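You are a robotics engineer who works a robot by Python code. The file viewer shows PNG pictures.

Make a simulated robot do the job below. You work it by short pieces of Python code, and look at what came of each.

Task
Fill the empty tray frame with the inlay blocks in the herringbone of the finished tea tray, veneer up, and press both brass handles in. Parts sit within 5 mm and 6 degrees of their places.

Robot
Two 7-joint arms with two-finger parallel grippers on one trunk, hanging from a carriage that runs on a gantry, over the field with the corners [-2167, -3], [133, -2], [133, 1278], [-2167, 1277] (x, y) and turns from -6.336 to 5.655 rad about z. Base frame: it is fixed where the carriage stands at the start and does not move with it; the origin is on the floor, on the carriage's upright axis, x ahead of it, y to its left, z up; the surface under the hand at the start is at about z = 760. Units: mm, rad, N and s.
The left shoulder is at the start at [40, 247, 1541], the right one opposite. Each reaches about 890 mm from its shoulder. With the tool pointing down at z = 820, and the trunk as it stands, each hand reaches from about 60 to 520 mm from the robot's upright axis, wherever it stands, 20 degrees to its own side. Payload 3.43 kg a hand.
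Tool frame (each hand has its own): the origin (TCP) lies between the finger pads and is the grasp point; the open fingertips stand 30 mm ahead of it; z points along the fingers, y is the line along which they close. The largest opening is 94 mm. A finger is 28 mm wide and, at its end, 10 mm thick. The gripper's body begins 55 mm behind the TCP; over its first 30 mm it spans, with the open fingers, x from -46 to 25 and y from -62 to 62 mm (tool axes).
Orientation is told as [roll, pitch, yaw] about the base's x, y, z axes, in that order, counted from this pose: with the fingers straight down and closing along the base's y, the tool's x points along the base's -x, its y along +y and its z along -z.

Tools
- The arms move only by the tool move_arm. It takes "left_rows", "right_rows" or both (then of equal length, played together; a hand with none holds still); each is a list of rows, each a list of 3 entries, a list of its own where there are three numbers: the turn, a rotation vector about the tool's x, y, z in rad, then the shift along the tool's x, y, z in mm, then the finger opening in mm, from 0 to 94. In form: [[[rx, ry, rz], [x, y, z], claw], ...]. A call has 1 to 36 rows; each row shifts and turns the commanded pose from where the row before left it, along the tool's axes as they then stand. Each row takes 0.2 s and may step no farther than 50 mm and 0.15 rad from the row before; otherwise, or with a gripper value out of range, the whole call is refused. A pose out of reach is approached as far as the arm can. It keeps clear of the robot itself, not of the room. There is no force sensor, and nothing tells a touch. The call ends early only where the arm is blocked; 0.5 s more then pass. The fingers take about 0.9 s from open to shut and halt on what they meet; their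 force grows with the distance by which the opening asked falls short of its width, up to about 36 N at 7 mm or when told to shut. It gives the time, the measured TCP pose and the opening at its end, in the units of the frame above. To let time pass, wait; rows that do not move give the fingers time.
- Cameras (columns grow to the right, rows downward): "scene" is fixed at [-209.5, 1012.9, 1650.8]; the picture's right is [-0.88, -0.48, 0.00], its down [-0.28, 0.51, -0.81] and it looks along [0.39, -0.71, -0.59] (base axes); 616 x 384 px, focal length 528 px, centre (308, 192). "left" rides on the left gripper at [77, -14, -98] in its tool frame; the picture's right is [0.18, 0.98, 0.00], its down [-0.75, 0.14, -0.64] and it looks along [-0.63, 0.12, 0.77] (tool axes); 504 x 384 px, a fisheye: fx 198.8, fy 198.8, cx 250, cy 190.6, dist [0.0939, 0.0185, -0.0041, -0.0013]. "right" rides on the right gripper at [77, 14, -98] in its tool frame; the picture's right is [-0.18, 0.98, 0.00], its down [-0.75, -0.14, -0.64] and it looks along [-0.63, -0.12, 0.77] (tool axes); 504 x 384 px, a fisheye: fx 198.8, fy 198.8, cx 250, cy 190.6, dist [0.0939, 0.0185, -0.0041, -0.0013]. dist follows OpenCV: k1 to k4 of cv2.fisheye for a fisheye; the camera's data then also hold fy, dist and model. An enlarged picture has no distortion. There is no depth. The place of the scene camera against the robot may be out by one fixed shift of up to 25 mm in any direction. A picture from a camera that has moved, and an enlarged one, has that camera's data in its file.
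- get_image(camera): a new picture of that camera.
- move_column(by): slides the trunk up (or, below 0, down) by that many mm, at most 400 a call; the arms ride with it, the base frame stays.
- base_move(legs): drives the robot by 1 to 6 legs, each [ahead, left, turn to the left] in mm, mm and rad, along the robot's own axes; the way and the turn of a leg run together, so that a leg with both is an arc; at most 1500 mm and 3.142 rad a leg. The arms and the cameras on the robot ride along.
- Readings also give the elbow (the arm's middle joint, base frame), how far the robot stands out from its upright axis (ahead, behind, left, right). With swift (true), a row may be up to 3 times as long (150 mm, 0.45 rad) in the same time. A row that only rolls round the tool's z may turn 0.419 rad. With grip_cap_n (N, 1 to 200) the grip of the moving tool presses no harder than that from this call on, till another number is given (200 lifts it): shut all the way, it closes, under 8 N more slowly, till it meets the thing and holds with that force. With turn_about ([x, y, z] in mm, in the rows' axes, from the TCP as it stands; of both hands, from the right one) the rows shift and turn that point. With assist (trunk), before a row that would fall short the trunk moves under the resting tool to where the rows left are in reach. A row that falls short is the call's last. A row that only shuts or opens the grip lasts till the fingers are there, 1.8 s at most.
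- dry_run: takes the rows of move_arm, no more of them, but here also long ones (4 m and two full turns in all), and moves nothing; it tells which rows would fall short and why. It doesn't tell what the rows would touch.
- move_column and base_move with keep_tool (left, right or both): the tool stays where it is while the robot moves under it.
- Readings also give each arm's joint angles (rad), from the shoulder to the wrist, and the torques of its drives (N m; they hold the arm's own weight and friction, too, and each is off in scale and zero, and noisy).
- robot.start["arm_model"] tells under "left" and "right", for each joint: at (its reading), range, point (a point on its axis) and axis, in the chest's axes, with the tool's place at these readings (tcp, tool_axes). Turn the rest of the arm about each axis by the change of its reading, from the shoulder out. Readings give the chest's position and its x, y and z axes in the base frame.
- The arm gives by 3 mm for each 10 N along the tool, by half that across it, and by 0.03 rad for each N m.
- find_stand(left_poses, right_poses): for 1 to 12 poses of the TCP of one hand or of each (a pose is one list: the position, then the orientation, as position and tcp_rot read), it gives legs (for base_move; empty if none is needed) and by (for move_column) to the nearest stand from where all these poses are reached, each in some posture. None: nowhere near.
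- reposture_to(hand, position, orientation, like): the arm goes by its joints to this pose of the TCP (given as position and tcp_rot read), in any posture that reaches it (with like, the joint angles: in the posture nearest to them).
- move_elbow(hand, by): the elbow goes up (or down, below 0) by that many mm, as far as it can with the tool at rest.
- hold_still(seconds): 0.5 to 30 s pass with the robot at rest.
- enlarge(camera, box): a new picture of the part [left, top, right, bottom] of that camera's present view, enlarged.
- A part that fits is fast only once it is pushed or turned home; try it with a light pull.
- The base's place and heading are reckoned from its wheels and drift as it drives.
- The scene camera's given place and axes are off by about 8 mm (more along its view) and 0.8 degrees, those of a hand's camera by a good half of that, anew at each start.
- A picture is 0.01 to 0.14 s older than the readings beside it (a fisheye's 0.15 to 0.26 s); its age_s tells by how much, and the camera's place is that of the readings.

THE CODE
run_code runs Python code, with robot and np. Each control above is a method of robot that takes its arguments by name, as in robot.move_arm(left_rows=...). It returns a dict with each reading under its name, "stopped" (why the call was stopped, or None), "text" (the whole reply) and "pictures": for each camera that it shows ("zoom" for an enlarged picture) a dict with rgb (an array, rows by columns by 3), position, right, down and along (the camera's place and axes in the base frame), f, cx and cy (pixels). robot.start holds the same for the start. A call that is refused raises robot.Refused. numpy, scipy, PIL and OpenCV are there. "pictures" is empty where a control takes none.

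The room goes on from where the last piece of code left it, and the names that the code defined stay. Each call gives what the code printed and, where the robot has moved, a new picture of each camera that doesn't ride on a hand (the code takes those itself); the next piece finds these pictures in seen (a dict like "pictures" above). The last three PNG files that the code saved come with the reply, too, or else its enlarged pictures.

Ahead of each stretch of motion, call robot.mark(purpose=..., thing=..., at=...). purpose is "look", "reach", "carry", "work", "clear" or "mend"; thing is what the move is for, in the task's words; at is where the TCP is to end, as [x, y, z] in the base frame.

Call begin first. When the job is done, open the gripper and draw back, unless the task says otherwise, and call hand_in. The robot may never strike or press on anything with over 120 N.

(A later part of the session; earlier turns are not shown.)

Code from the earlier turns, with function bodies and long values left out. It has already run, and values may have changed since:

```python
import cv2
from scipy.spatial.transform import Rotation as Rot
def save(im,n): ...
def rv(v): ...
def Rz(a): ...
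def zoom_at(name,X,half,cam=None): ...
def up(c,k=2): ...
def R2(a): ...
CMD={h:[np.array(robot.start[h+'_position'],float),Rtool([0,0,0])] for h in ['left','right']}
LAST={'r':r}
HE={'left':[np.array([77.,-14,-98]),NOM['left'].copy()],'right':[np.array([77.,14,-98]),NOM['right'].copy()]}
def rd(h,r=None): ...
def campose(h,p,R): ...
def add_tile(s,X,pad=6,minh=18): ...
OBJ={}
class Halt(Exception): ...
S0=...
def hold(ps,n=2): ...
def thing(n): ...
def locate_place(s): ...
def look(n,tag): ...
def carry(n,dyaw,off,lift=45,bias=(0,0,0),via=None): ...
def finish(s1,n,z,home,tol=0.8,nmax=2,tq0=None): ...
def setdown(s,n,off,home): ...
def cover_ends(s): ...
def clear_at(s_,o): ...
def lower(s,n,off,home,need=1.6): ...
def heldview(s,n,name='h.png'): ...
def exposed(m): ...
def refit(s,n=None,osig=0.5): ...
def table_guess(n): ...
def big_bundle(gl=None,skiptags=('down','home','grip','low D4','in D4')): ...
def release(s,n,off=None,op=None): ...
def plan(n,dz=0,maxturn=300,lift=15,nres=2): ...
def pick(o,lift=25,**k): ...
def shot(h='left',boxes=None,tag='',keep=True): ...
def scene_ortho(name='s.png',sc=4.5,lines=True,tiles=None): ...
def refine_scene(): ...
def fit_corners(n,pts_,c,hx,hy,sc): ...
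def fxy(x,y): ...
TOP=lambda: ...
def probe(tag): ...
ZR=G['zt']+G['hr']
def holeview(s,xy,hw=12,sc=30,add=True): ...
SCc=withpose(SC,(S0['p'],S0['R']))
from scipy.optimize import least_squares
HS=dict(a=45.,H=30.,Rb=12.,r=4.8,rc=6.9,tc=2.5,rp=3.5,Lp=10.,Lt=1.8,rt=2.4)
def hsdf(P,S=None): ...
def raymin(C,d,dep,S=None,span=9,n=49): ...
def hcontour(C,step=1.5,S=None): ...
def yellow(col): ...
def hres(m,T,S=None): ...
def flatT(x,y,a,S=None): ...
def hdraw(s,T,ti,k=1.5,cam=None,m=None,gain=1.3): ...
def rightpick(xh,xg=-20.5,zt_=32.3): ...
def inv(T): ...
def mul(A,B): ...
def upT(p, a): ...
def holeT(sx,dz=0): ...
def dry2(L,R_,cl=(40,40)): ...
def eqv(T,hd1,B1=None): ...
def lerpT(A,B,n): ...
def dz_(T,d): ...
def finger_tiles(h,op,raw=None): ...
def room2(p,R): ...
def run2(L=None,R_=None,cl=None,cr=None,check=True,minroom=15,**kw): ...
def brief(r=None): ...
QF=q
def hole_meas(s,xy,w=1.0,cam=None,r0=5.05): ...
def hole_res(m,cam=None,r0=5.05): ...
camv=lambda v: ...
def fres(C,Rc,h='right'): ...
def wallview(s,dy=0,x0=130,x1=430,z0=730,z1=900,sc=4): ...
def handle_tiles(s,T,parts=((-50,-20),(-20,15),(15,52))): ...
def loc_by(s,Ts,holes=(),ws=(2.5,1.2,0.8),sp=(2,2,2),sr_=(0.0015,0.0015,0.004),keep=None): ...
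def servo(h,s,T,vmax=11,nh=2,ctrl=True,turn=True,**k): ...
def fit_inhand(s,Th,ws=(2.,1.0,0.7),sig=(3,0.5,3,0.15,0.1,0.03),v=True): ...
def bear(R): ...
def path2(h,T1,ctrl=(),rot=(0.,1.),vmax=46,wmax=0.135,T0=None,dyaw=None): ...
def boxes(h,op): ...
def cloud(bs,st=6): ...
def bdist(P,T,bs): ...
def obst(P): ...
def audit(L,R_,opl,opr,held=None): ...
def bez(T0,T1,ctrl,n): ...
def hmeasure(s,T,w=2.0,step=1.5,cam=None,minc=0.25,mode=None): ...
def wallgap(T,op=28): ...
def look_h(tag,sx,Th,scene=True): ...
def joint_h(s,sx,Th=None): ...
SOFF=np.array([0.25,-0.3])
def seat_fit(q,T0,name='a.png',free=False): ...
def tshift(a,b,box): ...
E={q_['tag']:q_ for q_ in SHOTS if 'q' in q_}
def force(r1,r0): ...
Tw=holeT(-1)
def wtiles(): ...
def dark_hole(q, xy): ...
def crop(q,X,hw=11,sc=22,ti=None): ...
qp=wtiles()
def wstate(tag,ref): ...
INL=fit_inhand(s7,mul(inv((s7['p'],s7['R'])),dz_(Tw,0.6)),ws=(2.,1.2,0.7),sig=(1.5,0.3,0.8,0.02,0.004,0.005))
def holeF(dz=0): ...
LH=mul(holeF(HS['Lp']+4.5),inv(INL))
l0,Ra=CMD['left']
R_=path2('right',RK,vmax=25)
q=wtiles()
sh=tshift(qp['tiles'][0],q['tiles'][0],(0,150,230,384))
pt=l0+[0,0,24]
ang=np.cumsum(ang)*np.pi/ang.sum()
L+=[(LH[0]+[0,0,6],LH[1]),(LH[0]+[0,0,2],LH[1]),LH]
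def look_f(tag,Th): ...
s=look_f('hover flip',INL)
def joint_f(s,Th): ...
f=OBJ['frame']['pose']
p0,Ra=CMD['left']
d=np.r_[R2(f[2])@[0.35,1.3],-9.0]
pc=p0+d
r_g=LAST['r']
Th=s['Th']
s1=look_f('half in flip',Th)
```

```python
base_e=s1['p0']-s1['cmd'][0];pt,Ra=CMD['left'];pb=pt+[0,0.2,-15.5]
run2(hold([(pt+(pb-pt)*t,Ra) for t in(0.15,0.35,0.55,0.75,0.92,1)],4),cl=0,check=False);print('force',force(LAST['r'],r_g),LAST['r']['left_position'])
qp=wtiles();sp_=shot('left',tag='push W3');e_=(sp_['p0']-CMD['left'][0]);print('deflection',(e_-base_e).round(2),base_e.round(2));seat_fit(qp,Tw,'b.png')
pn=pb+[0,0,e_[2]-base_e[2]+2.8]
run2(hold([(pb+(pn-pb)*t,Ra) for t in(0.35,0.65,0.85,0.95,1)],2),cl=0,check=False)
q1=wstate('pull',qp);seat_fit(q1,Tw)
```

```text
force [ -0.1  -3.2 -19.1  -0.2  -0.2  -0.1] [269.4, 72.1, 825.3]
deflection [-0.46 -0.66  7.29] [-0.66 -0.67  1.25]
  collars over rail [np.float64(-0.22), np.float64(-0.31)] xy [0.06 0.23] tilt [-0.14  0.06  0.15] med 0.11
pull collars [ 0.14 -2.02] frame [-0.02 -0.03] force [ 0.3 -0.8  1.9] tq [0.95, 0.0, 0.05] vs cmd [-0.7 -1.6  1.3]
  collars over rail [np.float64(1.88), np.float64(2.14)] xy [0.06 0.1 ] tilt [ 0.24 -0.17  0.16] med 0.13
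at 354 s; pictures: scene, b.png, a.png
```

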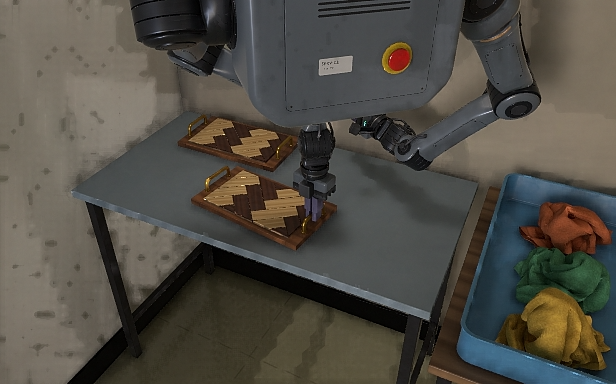

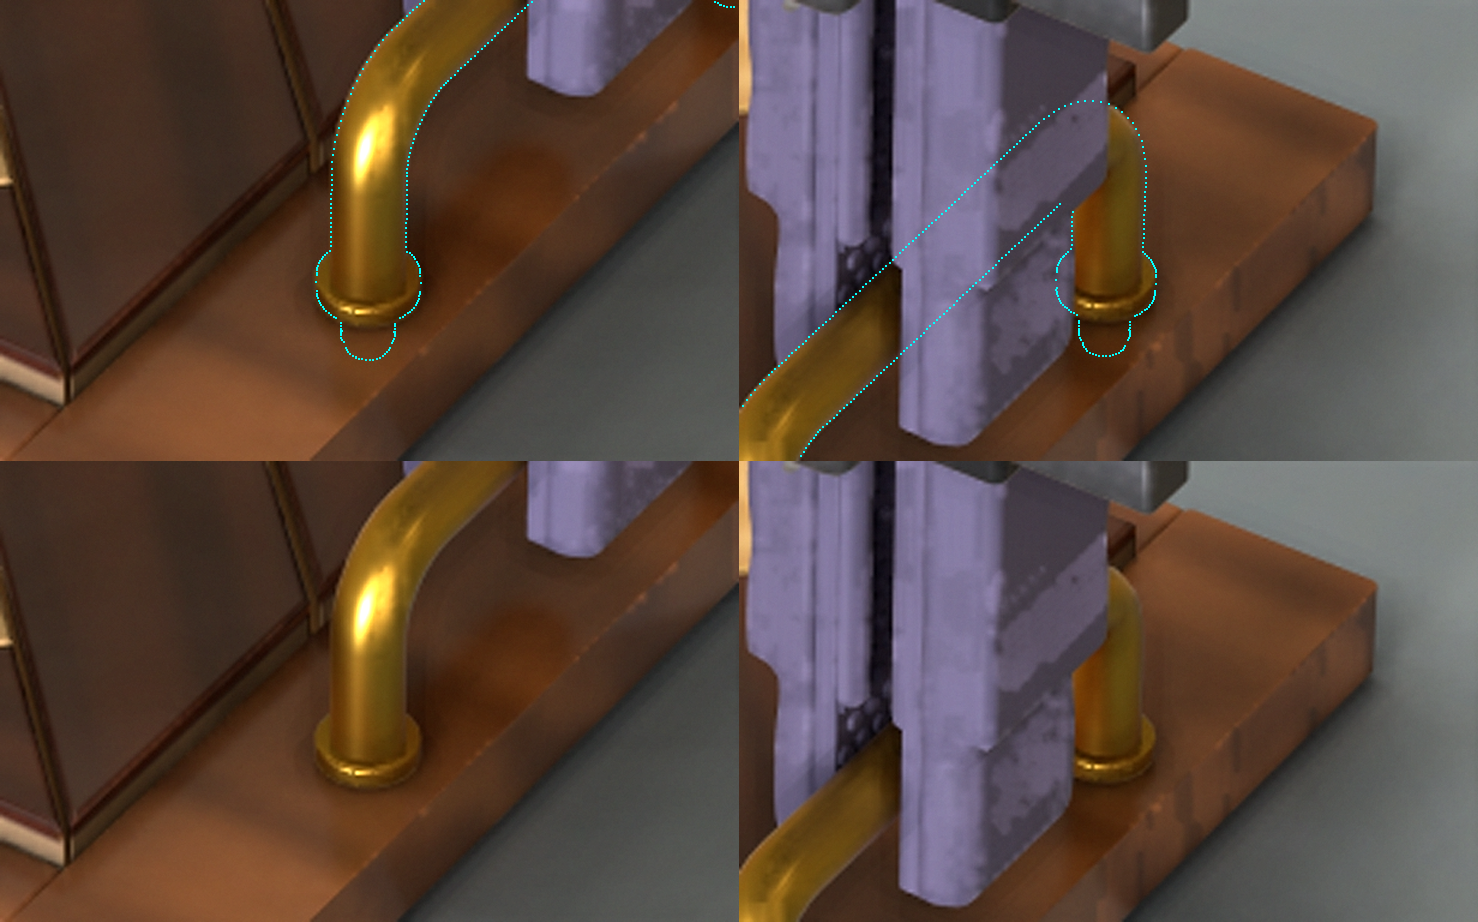

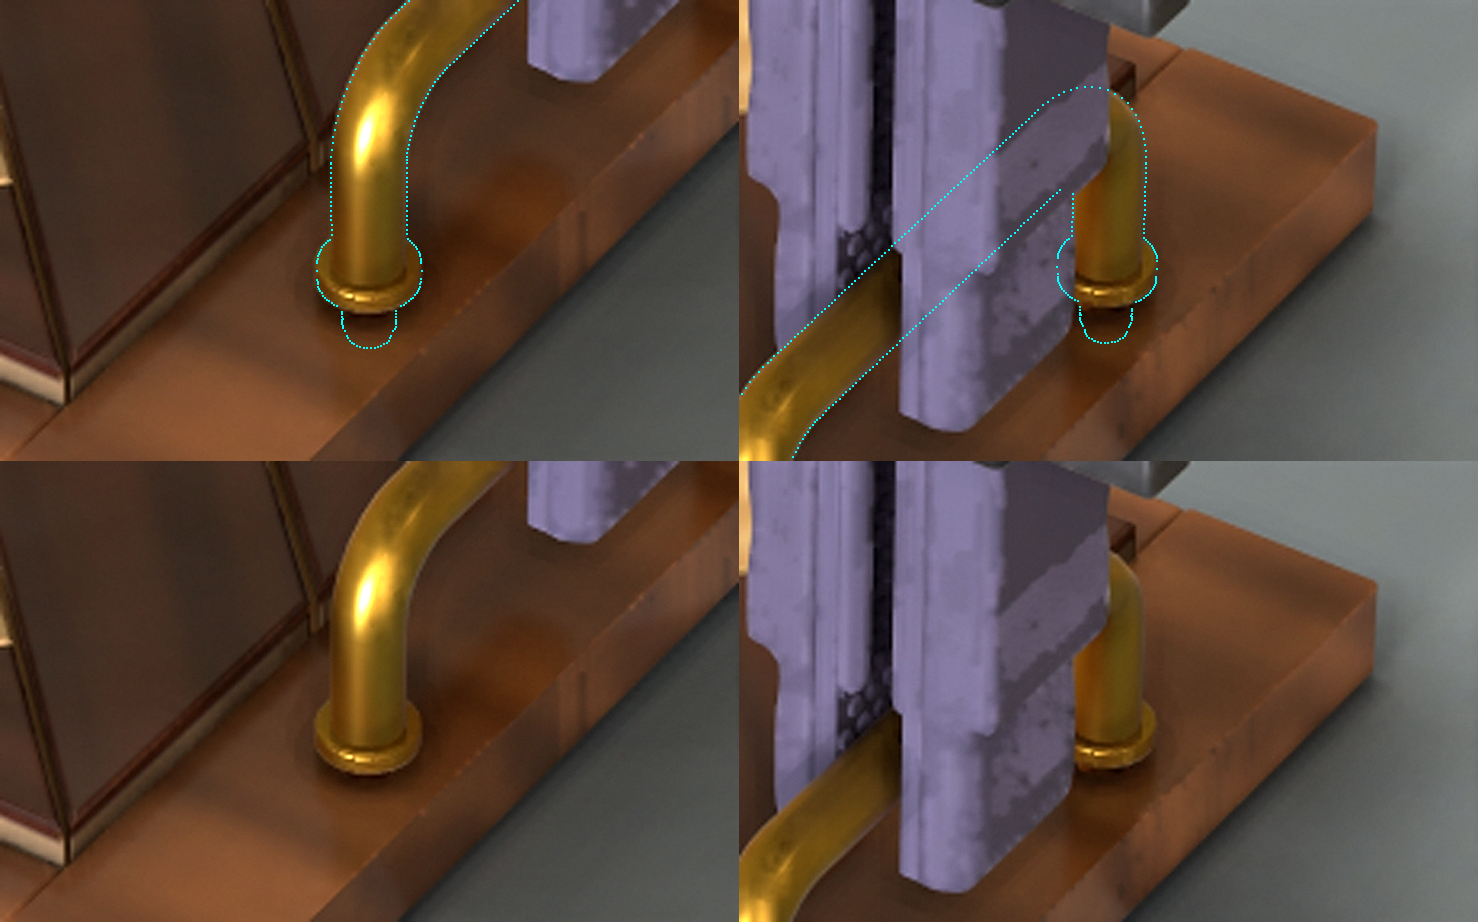

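```python
p0,Ra=CMD['left'];pd=p0+[0,0,-3.1];ptop=pd+[0.5,-0.3,23]
robot.mark(purpose='mend',thing='second brass handle (firm press)',at=(ptop-[0,0,4]).tolist())
run2(L=[(p0+[0,0,-1.8],Ra),(pd,Ra)],cl=0,check=False)
run2(L=[(pd,Ra)],cl=20,check=False)
run2(L=[(pd+(ptop-pd)*t,Ra) for t in(0.3,0.75,1,1)],cl=20,check=False)
r_un=run2(L=[(ptop,Ra)],cl=0,check=False);print(r_un['left_position'],r_un['left_gripper_width'])
s6=shot('left',tag='over W2');handle_tiles(s6,holeF(),parts=((-5,25),(15,52)));e_un=s6['p0']-ptop
Th=fit_inhand(s6,mul(inv((s6['p'],s6['R'])),holeF()),ws=(2.5,1.2,0.7),sig=(2,2,1.0,0.02,0.004,0.01))
QW8=wtiles();seat_fit(QW8,Tw);z_=zoom_at('scene',np.r_[fxy(-162,0)[:2],ZR+28],22,SCc);save(np.clip(up(z_,1.3)*1.5,0,255).astype(np.uint8),'b.png')
```

```text
[273.2, 71.9, 846.2] 0.3
over W2 in hand [ 0.48  1.13 38.44] moved [-0.59 -0.62 -0.34] [-1.32 -0.   -0.08] sd [0.17 0.14 0.56] [0.23 0.22 0.23] med 0.062 90
  collars over rail [np.float64(-0.32), np.float64(-0.13)] xy [0.07 0.58] tilt [-0.19 -0.12  0.02] med 0.13
at 357 s; pictures: scene, a.png, b.png
```

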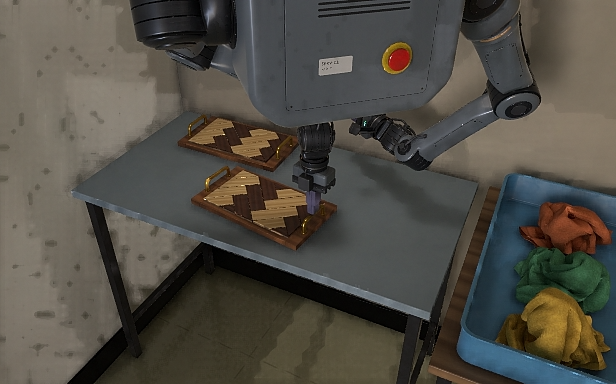

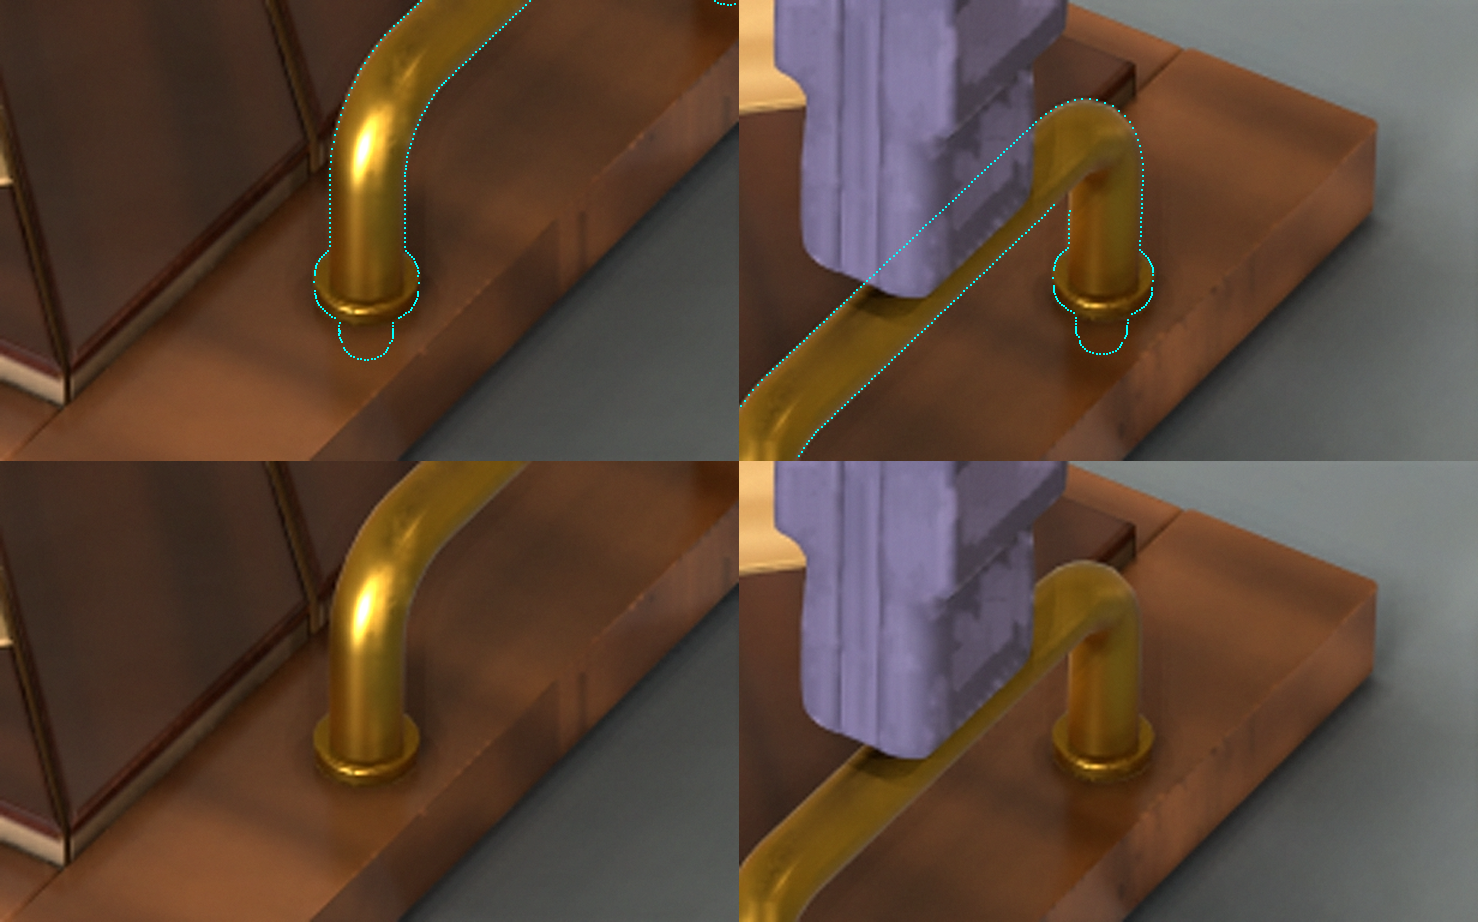

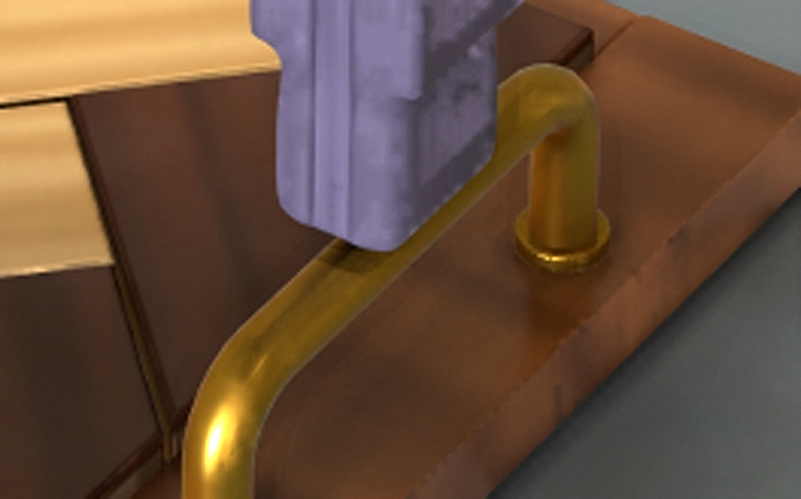

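```python
run2([(ptop+[0,0,-z_],Ra) for z_ in(2,4.5,9,14,18,18)],cl=0,check=False);F1=force(LAST['r'],r_un);print('force',F1,LAST['r']['left_position'])
if LAST['r']['left_position'][2]<839 or F1[2]<-55: raise Halt('check')
run2([(ptop+[0.4,0.4,-z_],Ra) for z_ in(22,25.5,27.5,27.5,27.5,27.5)],cl=0,check=False);print('force',force(LAST['r'],r_un),LAST['r']['left_position'],LAST['r']['left_gripper_width'],(rd('left')[0]-CMD['left'][0]-e_un).round(1))
QW9=wtiles();seat_fit(QW9,Tw);print('collars',tshift(QW8['tiles'][0],QW9['tiles'][0],(262,150,355,275)),tshift(QW8['tiles'][1],QW9['tiles'][1],(262,205,355,275)),'frame',tshift(QW8['tiles'][0],QW9['tiles'][0],(0,150,230,384)))
```

```text
force [  1.3  -4.8 -37.9  -0.6   0.3  -0.1] [271.7, 70.8, 843.3]
t: 359.6
left_position: [270.3, 70.8, 844.0]
left_tcp_rot: [0.0, -0.003, 1.485]
left_gripper_width: 2.9
left_joint angles: [1.11, -0.096, -2.122, 1.538, -1.054, -0.44, -0.824]
left_joint torques: [9.07, -5.88, 9.42, 0.45, 0.29, 0.11, 0.06]
left_elbow: [494.9, 187.9, 1245.1]
right_position: [319.2, -246.6, 960.6]
right_tcp_rot: [1.688, 0.006, -2.016]
right_gripper_width: 27.7
right_joint angles: [0.23, 0.747, -1.253, 1.401, 0.976, 0.23, 2.498]
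right_joint torques: [10.62, 8.31, 3.5, 5.8, 1.6, 0.9, 0.11]
right_elbow: [-108.6, -124.5, 1148.6]
left joints allow a turn about the tool's z of: [2.443, -4.363]
trunk travel left (down, up): [-563.0, 218.0]
robot x, y, heading: [125.3, 277.2, -0.763]
stands out: [540.0, 94.0, 310.0, 533.0]
chest position: [126.1, 279.6, 1408.1]
chest axes: [[0.7254, -0.6883, 0.0004], [0.6883, 0.7254, 0.0003], [-0.0005, 0.0, 1.0]]
stopped in row 3 (left hand): the arm was blocked; the commanded pose is now the measured one
Traceback (most recent call last):
  File "code173", line 3, in <module>
    run2([(ptop+[0.4,0.4,-z_],Ra) for z_ in(22,25.5,27.5,27.5,27.5,27.5)],cl=0,check=False);print('force',force(LAST['r'],r_un),LAST['r']['left_position'],LAST['r']['left_gripper_width'],(rd('left')[0]-CMD['left'][0]-e_un).round(1))
    ~~~~^^^^^^^^^^^^^^^^^^^^^^^^^^^^^^^^^^^^^^^^^^^^^^^^^^^^^^^^^^^^^^^^^^^^^^^^^^^^^^^^^^^
  File "code127", line 19, in run2
    print(r['text']);raise Halt(str(r['stopped']))
                     ^^^^^^^^^^^^^^^^^^^^^^^^^^^^^
Halt: stopped in row 3 (left hand): the arm was blocked; the commanded pose is now the measured one
at 360 s; pictures: scene
```

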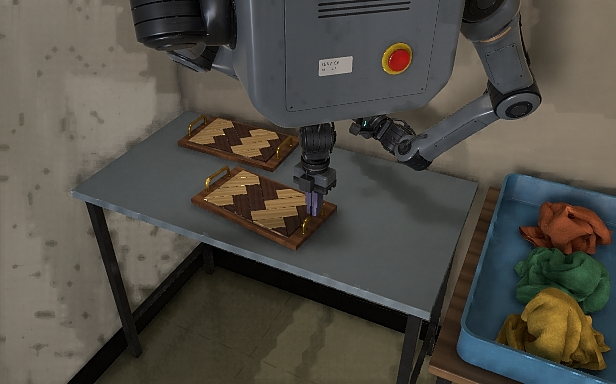

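```python
QW9=wtiles();seat_fit(QW9,Tw);print('collars',tshift(QW8['tiles'][0],QW9['tiles'][0],(262,150,355,275)),tshift(QW8['tiles'][1],QW9['tiles'][1],(262,205,355,275)),'frame',tshift(QW8['tiles'][0],QW9['tiles'][0],(0,150,230,384)))
s8=shot('left',tag='after firm');handle_tiles(s8,holeF(),parts=((-5,25),(15,52)));print(s8['p0'].round(1),CMD['left'][0],force(LAST['r'],r_un))
Th=fit_inhand(s8,mul(inv((s8['p'],s8['R'])),holeF()),ws=(2.5,1.2,0.7),sig=(2,2,1.0,0.02,0.004,0.01))
z_=zoom_at('scene',np.r_[fxy(-162,0)[:2],ZR+28],22,SCc);save(np.hstack([np.clip(up(z_,1.3)*1.5,0,255).astype(np.uint8),cv2.resize(hdraw(s8,Th,0,1.0,cam=HE['left']),(499,499))]),'b.png')
```

```text
collars over rail [np.float64(-0.28), np.float64(-0.12)] xy [0.01 0.35] tilt [-0.23 -0.1   0.02] med 0.12
collars [0.27 0.  ] [0.27 0.05] frame [ 0.04 -0.  ]
[269.4  69.7 843.5] [270.3  70.8 844. ] [-1.1 -0.2 -6.5 -0.  -0.1  0. ]
after firm in hand [-1.78  0.93 36.18] moved [-1.18  1.74  0.51] [ 0.87 -0.03 -2.92] sd [0.22 0.19 0.98] [1.19 0.23 0.97] med 0.18 32
at 360 s; pictures: a.png, b.png
```

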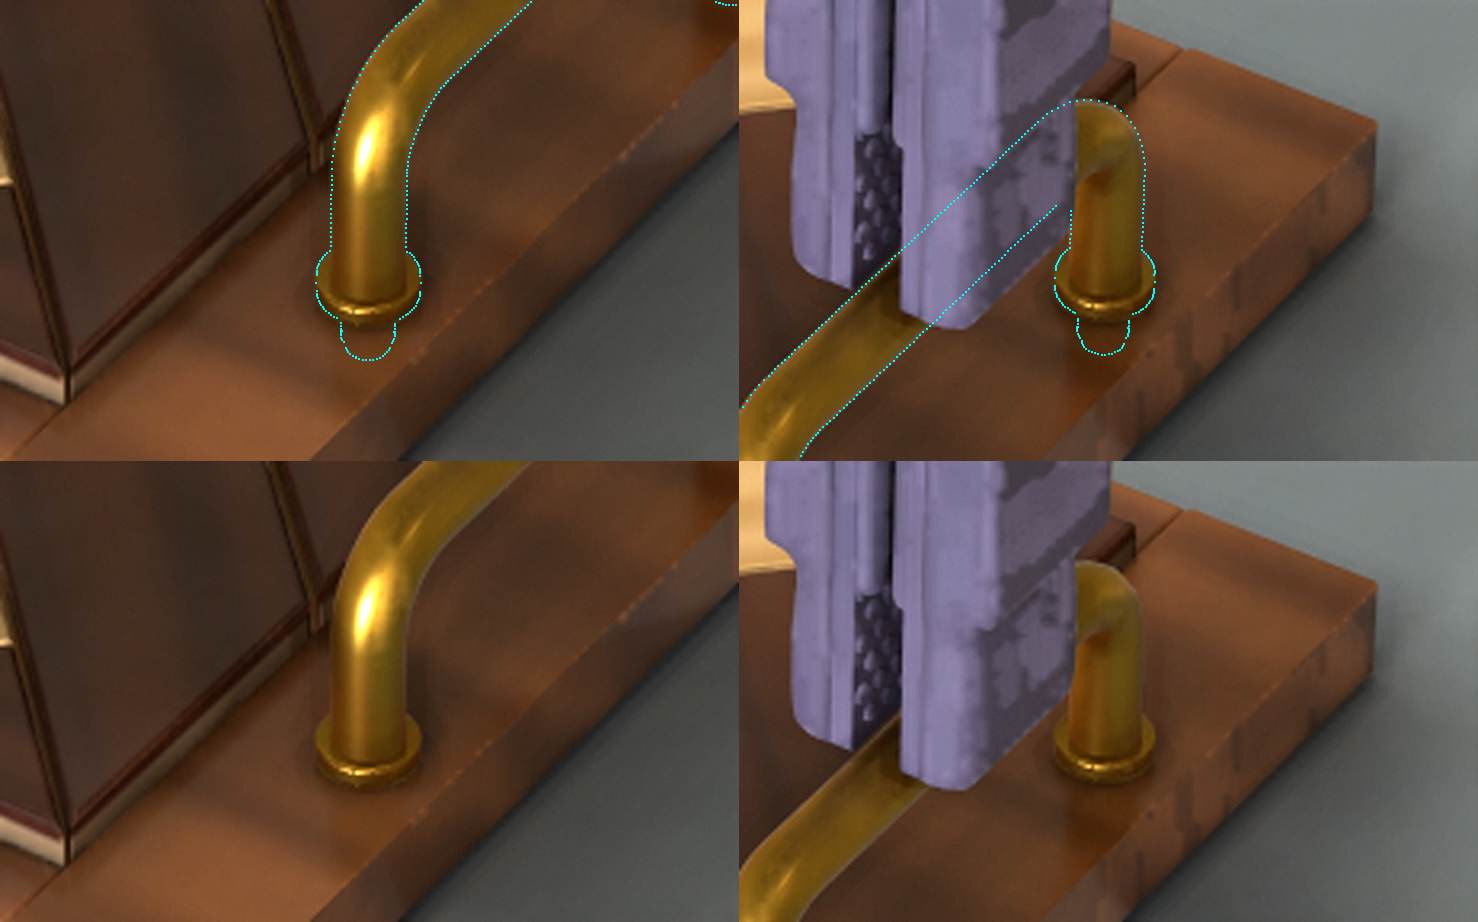

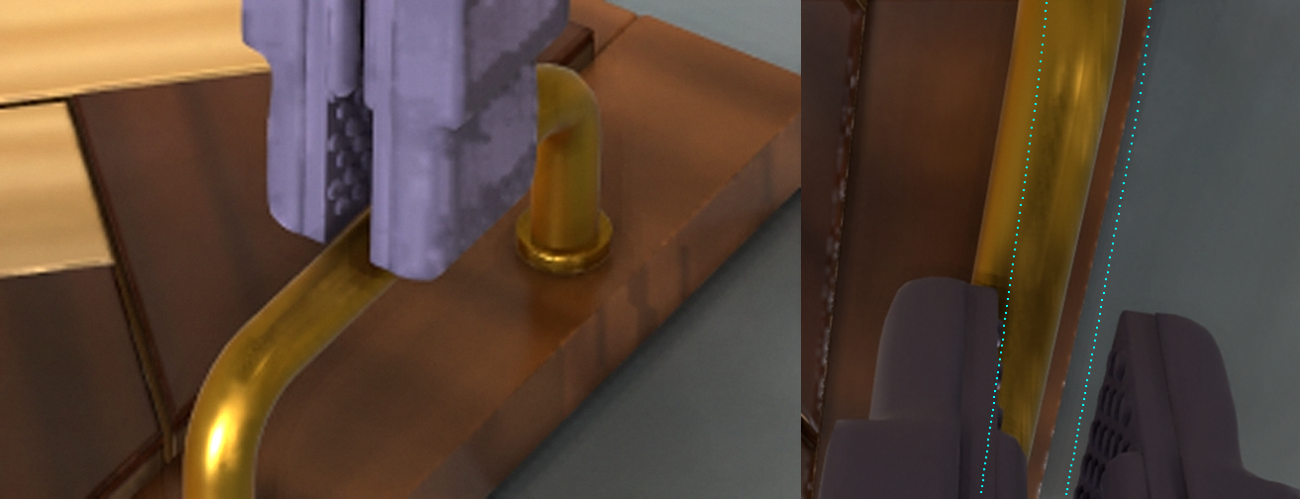

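```python
robot.mark(purpose='mend',thing='second brass handle (light pull)',at=[271.,70.7,830.])
p0=CMD['left'][0].copy();Ra=CMD['left'][1];pu=p0+[0.8,0.3,3.0]
run2([(p0+[0,0,2],Ra),(pu,Ra)],cl=22,check=False);run2([(pu,Ra)],cl=22,check=False)
pg=np.r_[pu[:2],p0[2]-13.5]
run2(hold([(pu+(pg-pu)*t,Ra) for t in(0.3,0.7,1)],2),cl=22,check=False)
s9=shot('left',tag='regrip');handle_tiles(s9,holeF(),parts=((-5,25),(15,52)));print(s9['p0'].round(1),s9['open'])
Th=fit_inhand(s9,mul(inv((s9['p'],s9['R'])),holeF()),ws=(2.5,1.2,0.7),sig=(2,2,1.0,0.008,0.004,0.005));print(np.degrees(Rot.from_matrix(Th[1]).as_rotvec()).round(2))
save(np.hstack([hdraw(s9,Th,i,1.2,cam=HE['left']) for i in(0,1)]),'b.png')
```

```text
[269.5  71.8 830.1] 22.1
regrip in hand [-0.57 -1.28 22.07] moved [-1.97 -0.43 -0.22] [-0.97 -0.01  0.  ] sd [0.18 0.09 0.59] [0.22 0.22 0.12] med 0.082 119
[-0.94  0.11  0.09]
at 362 s; pictures: scene, b.png
```

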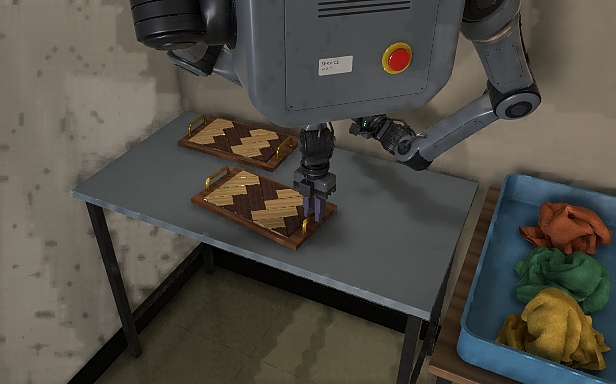

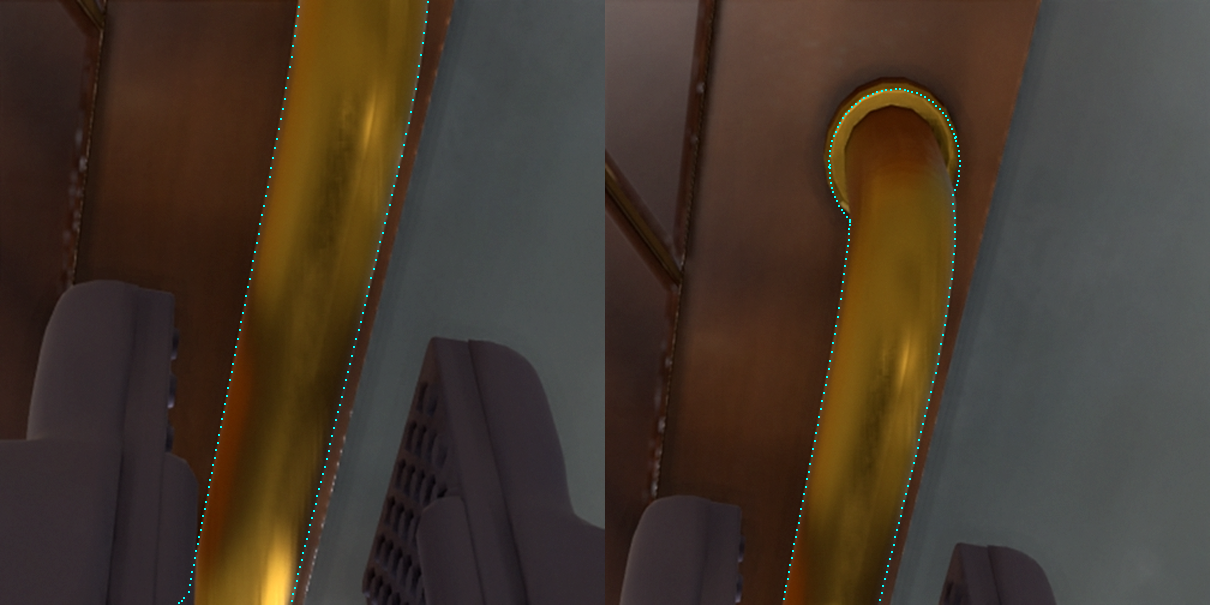

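```python
pg=CMD['left'][0]+Ra@[0,-1.25,0]
run2([(pg,Ra)],cl=22,check=False);r_g=run2([(pg,Ra)],cl=0,check=False);qa=wtiles();print(r_g['left_gripper_width'],'on closing: collars',tshift(QW9['tiles'][0],qa['tiles'][0],(262,150,355,275)),'frame',tshift(QW9['tiles'][0],qa['tiles'][0],(0,150,230,384)))
run2(hold([(pg+[0,0,1.0],Ra),(pg+[0,0,2.0],Ra),(pg+[0,0,2.8],Ra)],2),cl=0,check=False)
q1=wstate('pull',qa);seat_fit(q1,Tw)
```

```text
8.6 on closing: collars [0.12 0.18] frame [-0.01 -0.01]
pull collars [-1.1  -1.87] frame [-1.    0.46] force [0.6 0.  1.6] tq [0.88, 0.03, 0.08] vs cmd [-1.6 -0.4 -0.1]
  collars over rail [np.float64(0.95), np.float64(1.11)] xy [0.1 1.1] tilt [ 0.35 -0.1   0.19] med 0.15
at 365 s; pictures: scene, a.png
```

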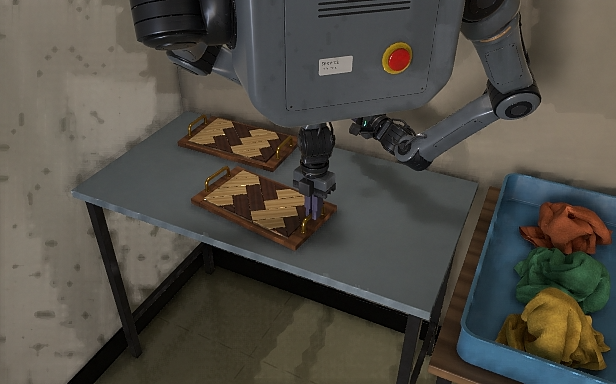

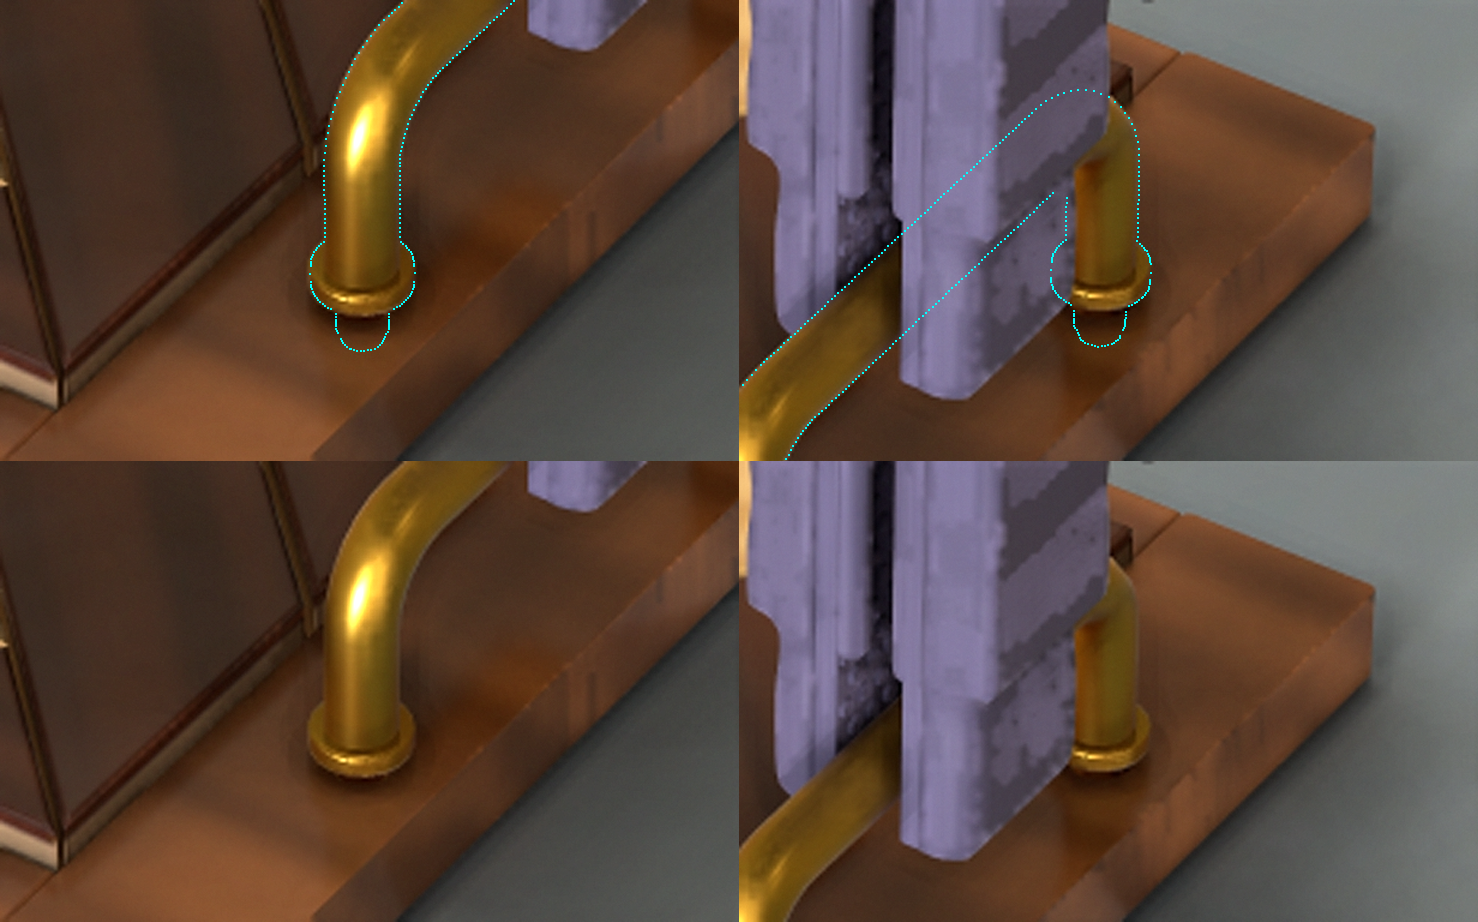

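```python
robot.mark(purpose='work',thing='second brass handle',at=(pg+[0,0,14]).tolist())
pd=pg+[0,0,-2.5];ptop=pg+[0.5,0,17.5]
run2([(pg+[0,0,0.5],Ra),(pd,Ra),(pd,Ra)],cl=0,check=False)
run2([(pd,Ra)],cl=20,check=False)
run2([(pd+(ptop-pd)*t,Ra) for t in(0.3,0.75,1,1)],cl=20,check=False)
r_un=run2([(ptop,Ra)],cl=0,check=False);print(r_un['left_position'],r_un['left_gripper_width'])
run2([(ptop+[0,0,-z_],Ra) for z_ in(2.5,6,11,16,19.5,19.5,19.5)],cl=0,check=False);print('force',force(LAST['r'],r_un),LAST['r']['left_position'],LAST['r']['left_gripper_width'])
QW10=wtiles();print('frame since before',tshift(QW9['tiles'][0],QW10['tiles'][0],(0,150,230,384)),'collar',tshift(QW9['tiles'][0],QW10['tiles'][0],(262,150,355,275)));seat_fit(QW10,Tw)
qe=dict(S0);qe['raw']=QF['raw'];qe['tiles']=[zoom_at('scene',np.r_[fxy(162,45*sy)[:2],ZR+10],8.5,SCc) for sy in(1,-1)]
a=E['pressed hard']['q']['tiles'];print('east: frame',tshift(a[0],qe['tiles'][0],(20,290,330,384)),tshift(a[1],qe['tiles'][1],(400,70,616,260)),'collars',tshift(a[0],qe['tiles'][0],(262,195,355,275)),tshift(a[1],qe['tiles'][1],(262,195,355,275)));seat_fit(qe,holeT(1),'b.png')
```

```text
[272.4, 71.4, 846.0] 0.1
force [ -0.1  -5.7 -42.3  -0.7   0.1  -0.1] [271.8, 69.6, 844.5] 0.1
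frame since before [-0.96  0.47] collar [-0.76  0.49]
  collars over rail [np.float64(-1.09), np.float64(-0.97)] xy [0.03 1.13] tilt [-0.29 -0.08  0.06] med 0.12
east: frame [-0.24  0.24] [-0.02  0.28] collars [-0.15 -0.06] [0.1  0.23]
  collars over rail [np.float64(-0.32), np.float64(-0.35)] xy [0.03 0.11] tilt [0.49 0.02 0.34] med 0.05
at 370 s; pictures: scene, a.png, b.png
```

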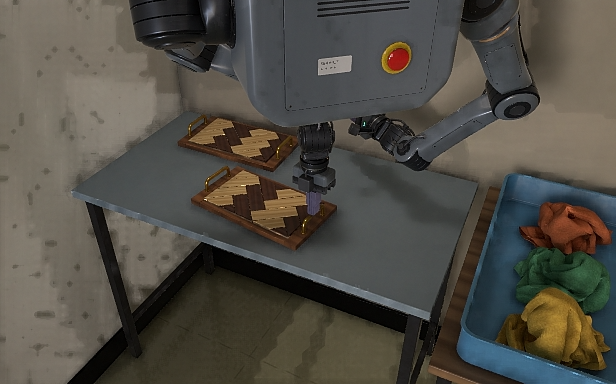

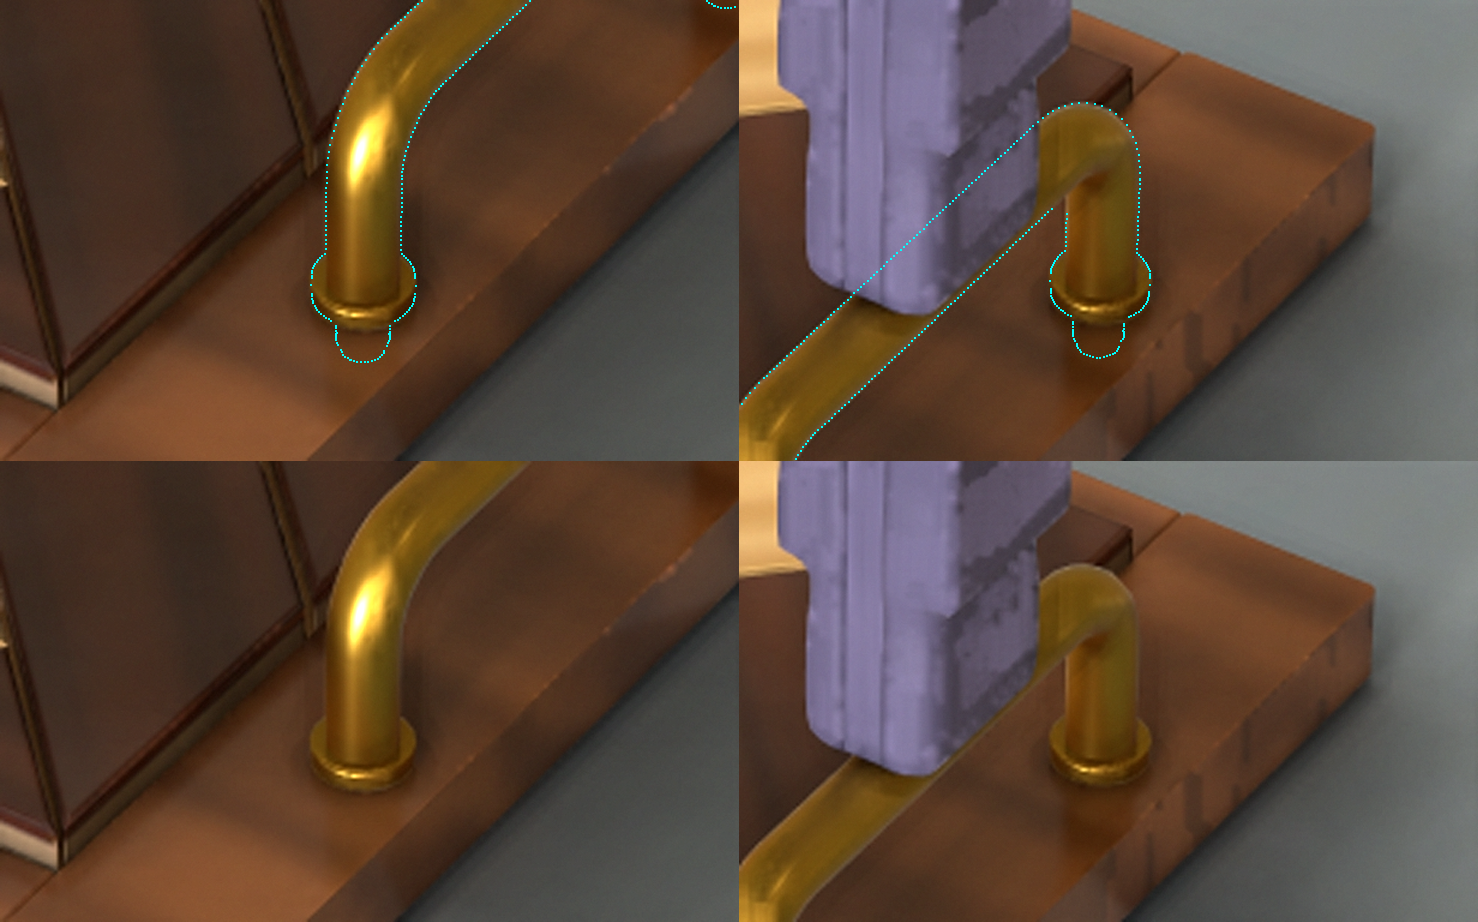

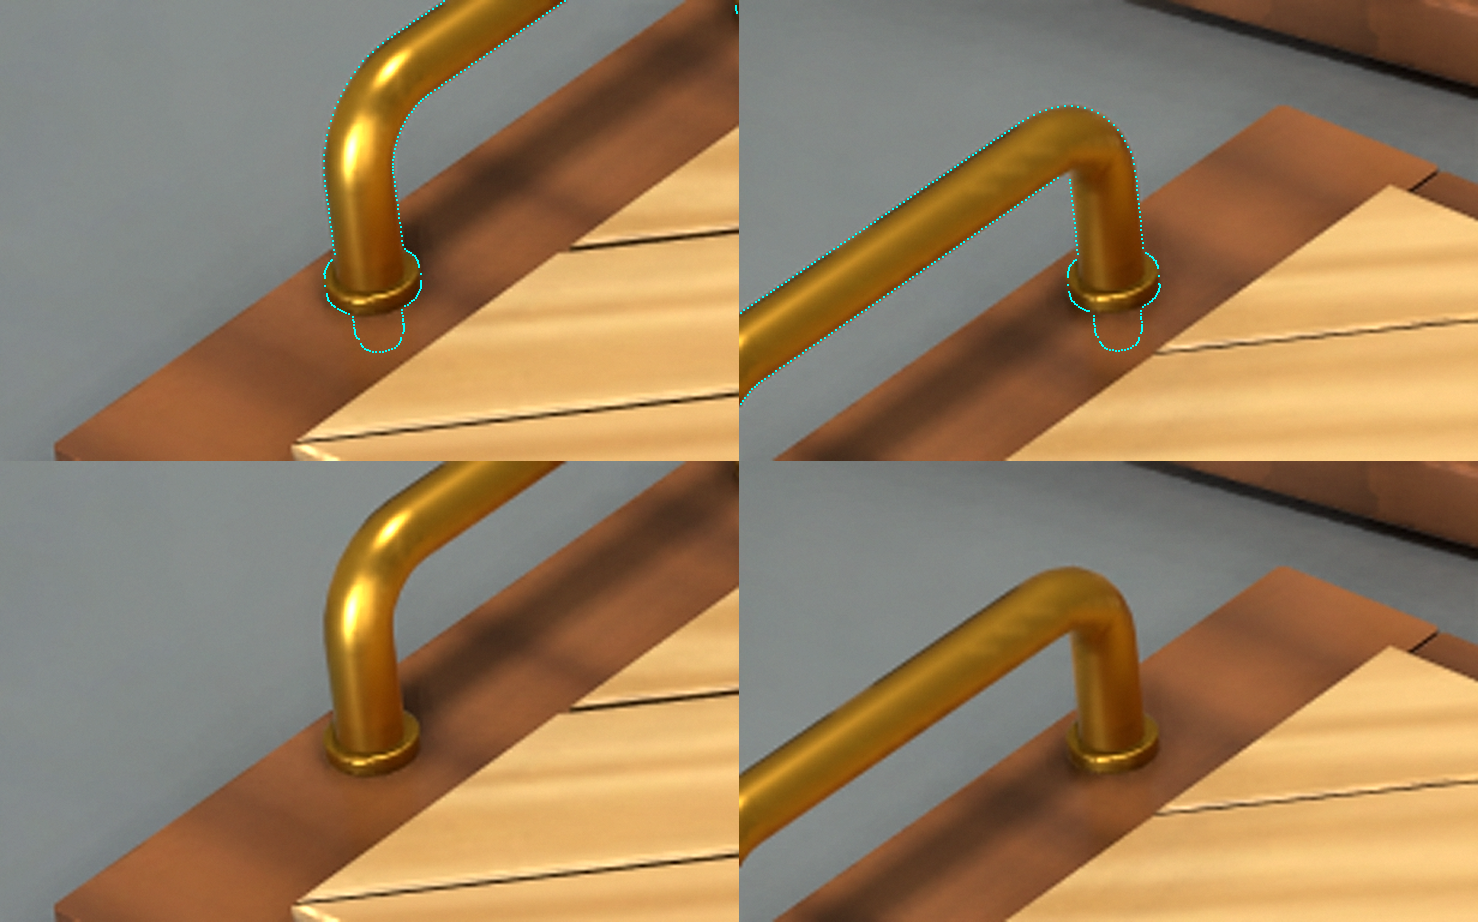

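```python
TE=upT(np.r_[fxy(162,0)[:2],ZR+HS['H']],OBJ['frame']['pose'][2]-np.pi/2);pe=TE[0]+[0.8,0.3,40.5];Re=TE[1]
robot.mark(purpose='work',thing='first brass handle',at=(pe-[0,0,4.5]).tolist())
p0,Ra=CMD['left'];L=[(p0+[0,0,7],Ra),(p0+[0,0,16],Ra),(ptop+[0,0,4],Ra)]
L+=path2('left',(pe,Re),ctrl=[ptop+[0,0,35],pe+[-30,0,35],pe+[0,0,25]],T0=L[-1],vmax=44)
STAND=[1,-1];audit(L,[tuple(CMD['right'])],0,28)
r_un=run2(hold(L,2),cl=0);brief()
s6=shot('left',tag='over E');handle_tiles(s6,TE,parts=((-5,25),(15,52)))
Th=fit_inhand(s6,mul(inv((s6['p'],s6['R'])),TE),ws=(2.5,1.2,0.7),sig=(2,2,1.0,0.01,0.004,0.005))
z_=zoom_at('scene',np.r_[fxy(162,0)[:2],ZR+28],22,SCc);save(np.hstack([np.clip(up(z_,1.3)*1.5,0,255).astype(np.uint8),cv2.resize(hdraw(s6,Th,0,1.0,cam=HE['left']),(499,499))]),'b.png')
```

```text
hands [55, 55, 55, 56, 63, 78, 99, 131, 169, 208, 246, 266, 269]
         left-room [-11, -2, 6, 14, 53, 59, 61, 63, 63, 61, 23, 14, 2]
        right-room [123, 123, 123, 123, 123, 123, 123, 123, 123, 123, 123, 123, 123]
{'t': 372.7, 'left_position': [592.3, 44.0, 846.6], 'left_tcp_rot': [0.0, -0.002, 1.481], 'left_gripper_width': 0.1, 'left_joint angles': [1.299, 0.264, -2.175, 1.161, -0.855, 0.005, -1.489], 'left_joint torques': [16.1, -0.58, 10.12, -1.66, 0.17, -0.03, 0.04], 'left_elbow': [595.1, 260.7, 1302.9], 'right_position': [321.1, -246.7, 959.5], 'right_tcp_rot': [1.686, 0.006, -2.014], 'right_gripper_width': 27.7, 'right_joint angles': [0.23, 0.745, -1.253, 1.401, 0.976, 0.23, 2.498], 'right_joint torques': [10.55, 8.31, 3.0, 5.97, 1.59, 0.83, 0.1], 'right_elbow': [-108.6, -130.1, 1145.5], 'robot x, y, heading': [125.4, 277.3, -0.763], 'chest position': [124.9, 280.0, 1407.8]}
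over E in hand [-0.19 -1.46 39.3 ] moved [-1.59 -0.75  0.34] [-0.63 -0.06  0.24] sd [0.17 0.13 0.45] [0.23 0.24 0.22] med 0.09 91
at 373 s; pictures: scene, b.png
```

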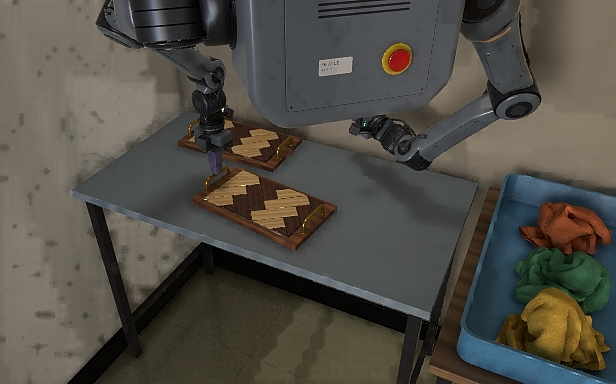

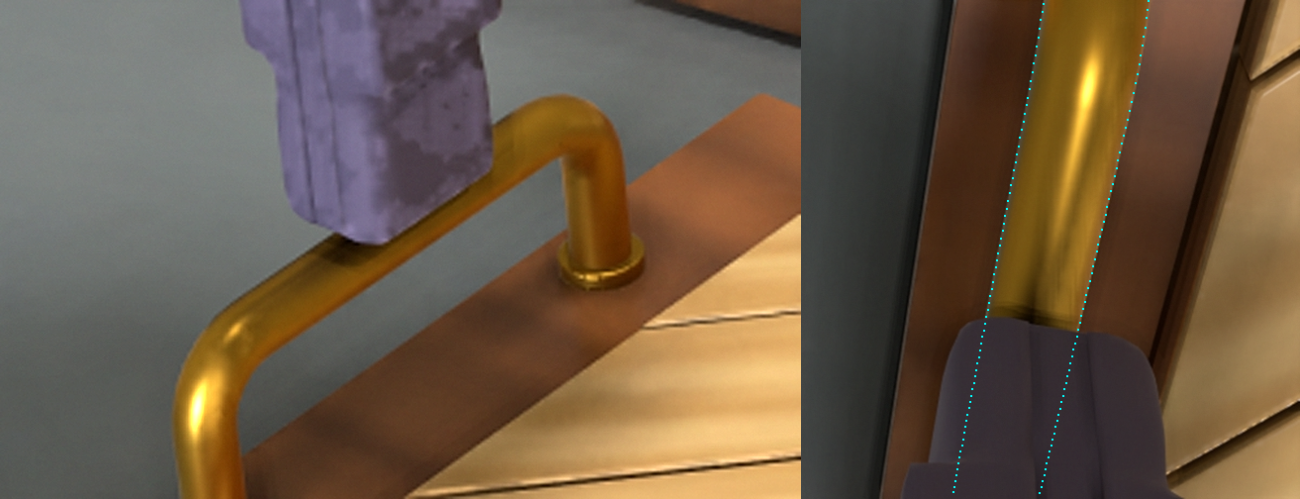

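```python
pe,Re=CMD['left'];sh=Re@[0,-0.7,0]
run2([(pe+sh+[0,0,-z_],Re) for z_ in(2.5,6,11,15.5,18,18,18)],cl=0,check=False);print('force',force(LAST['r'],r_un),LAST['r']['left_position'],LAST['r']['left_gripper_width'])
q2=dict(S0);q2['raw']=QF['raw'];q2['tiles']=[zoom_at('scene',np.r_[fxy(162,45*sy)[:2],ZR+10],8.5,SCc) for sy in(1,-1)]
print('collars moved',tshift(qe['tiles'][0],q2['tiles'][0],(262,195,355,275)),tshift(qe['tiles'][1],q2['tiles'][1],(262,195,355,275)))
END=(np.array([630,120,950.]),Re);robot.mark(purpose='clear',thing='finished tray',at=END[0].tolist())
p0=CMD['left'][0];L=[(p0+[0,0,7],Re),(p0+[0,0,16],Re),(pe+[0,0,6],Re)];L+=path2('left',END,ctrl=[pe+[0,0,55]],T0=L[-1],vmax=40)
run2(L,cl=[0,0,0,0,60]);brief()
q=scene_ortho('s.png')
qa_=dict(S0);qa_['raw']=q['raw'];qa_['tiles']=[zoom_at('scene',np.r_[fxy(162*sx,0)[:2],ZR+15],26,SCc) for sx in(1,-1)]
save(np.hstack([np.clip(up(t,1.2)*1.4,0,255).astype(np.uint8) for t in qa_['tiles']]),'a.png')
save(np.clip(up(zoom_at('scene',[520,-50,780],110,SCc),2)*1.25,0,255).astype(np.uint8),'b.png')
```

```text
force [  8.6 -10.7 -38.4  -0.1  -0.7  -0.2] [592.7, 41.7, 842.8] 0.1
collars moved [-0.01  0.04] [-0.04  0.  ]
{'t': 376.6, 'left_position': [629.1, 118.8, 948.7], 'left_tcp_rot': [0.002, 0.003, 1.483], 'left_gripper_width': 59.3, 'left_joint angles': [1.541, 0.593, -2.175, 1.604, -0.948, -0.044, -1.468], 'left_joint torques': [14.66, -1.25, 11.78, -1.57, 0.07, -0.03, 0.06], 'left_elbow': [653.8, 349.1, 1379.3], 'right_position': [321.5, -246.0, 959.9], 'right_tcp_rot': [1.686, 0.004, -2.014], 'right_gripper_width': 27.7, 'right_joint angles': [0.23, 0.744, -1.253, 1.398, 0.977, 0.232, 2.499], 'right_joint torques': [10.75, 8.73, 3.5, 6.27, 1.62, 0.81, 0.11], 'right_elbow': [-108.3, -123.9, 1150.5], 'robot x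, y, heading': [125.4, 277.3, -0.763], 'chest position': [126.5, 279.9, 1407.9]}
at 377 s; pictures: scene, s.png, a.png, b.png
```

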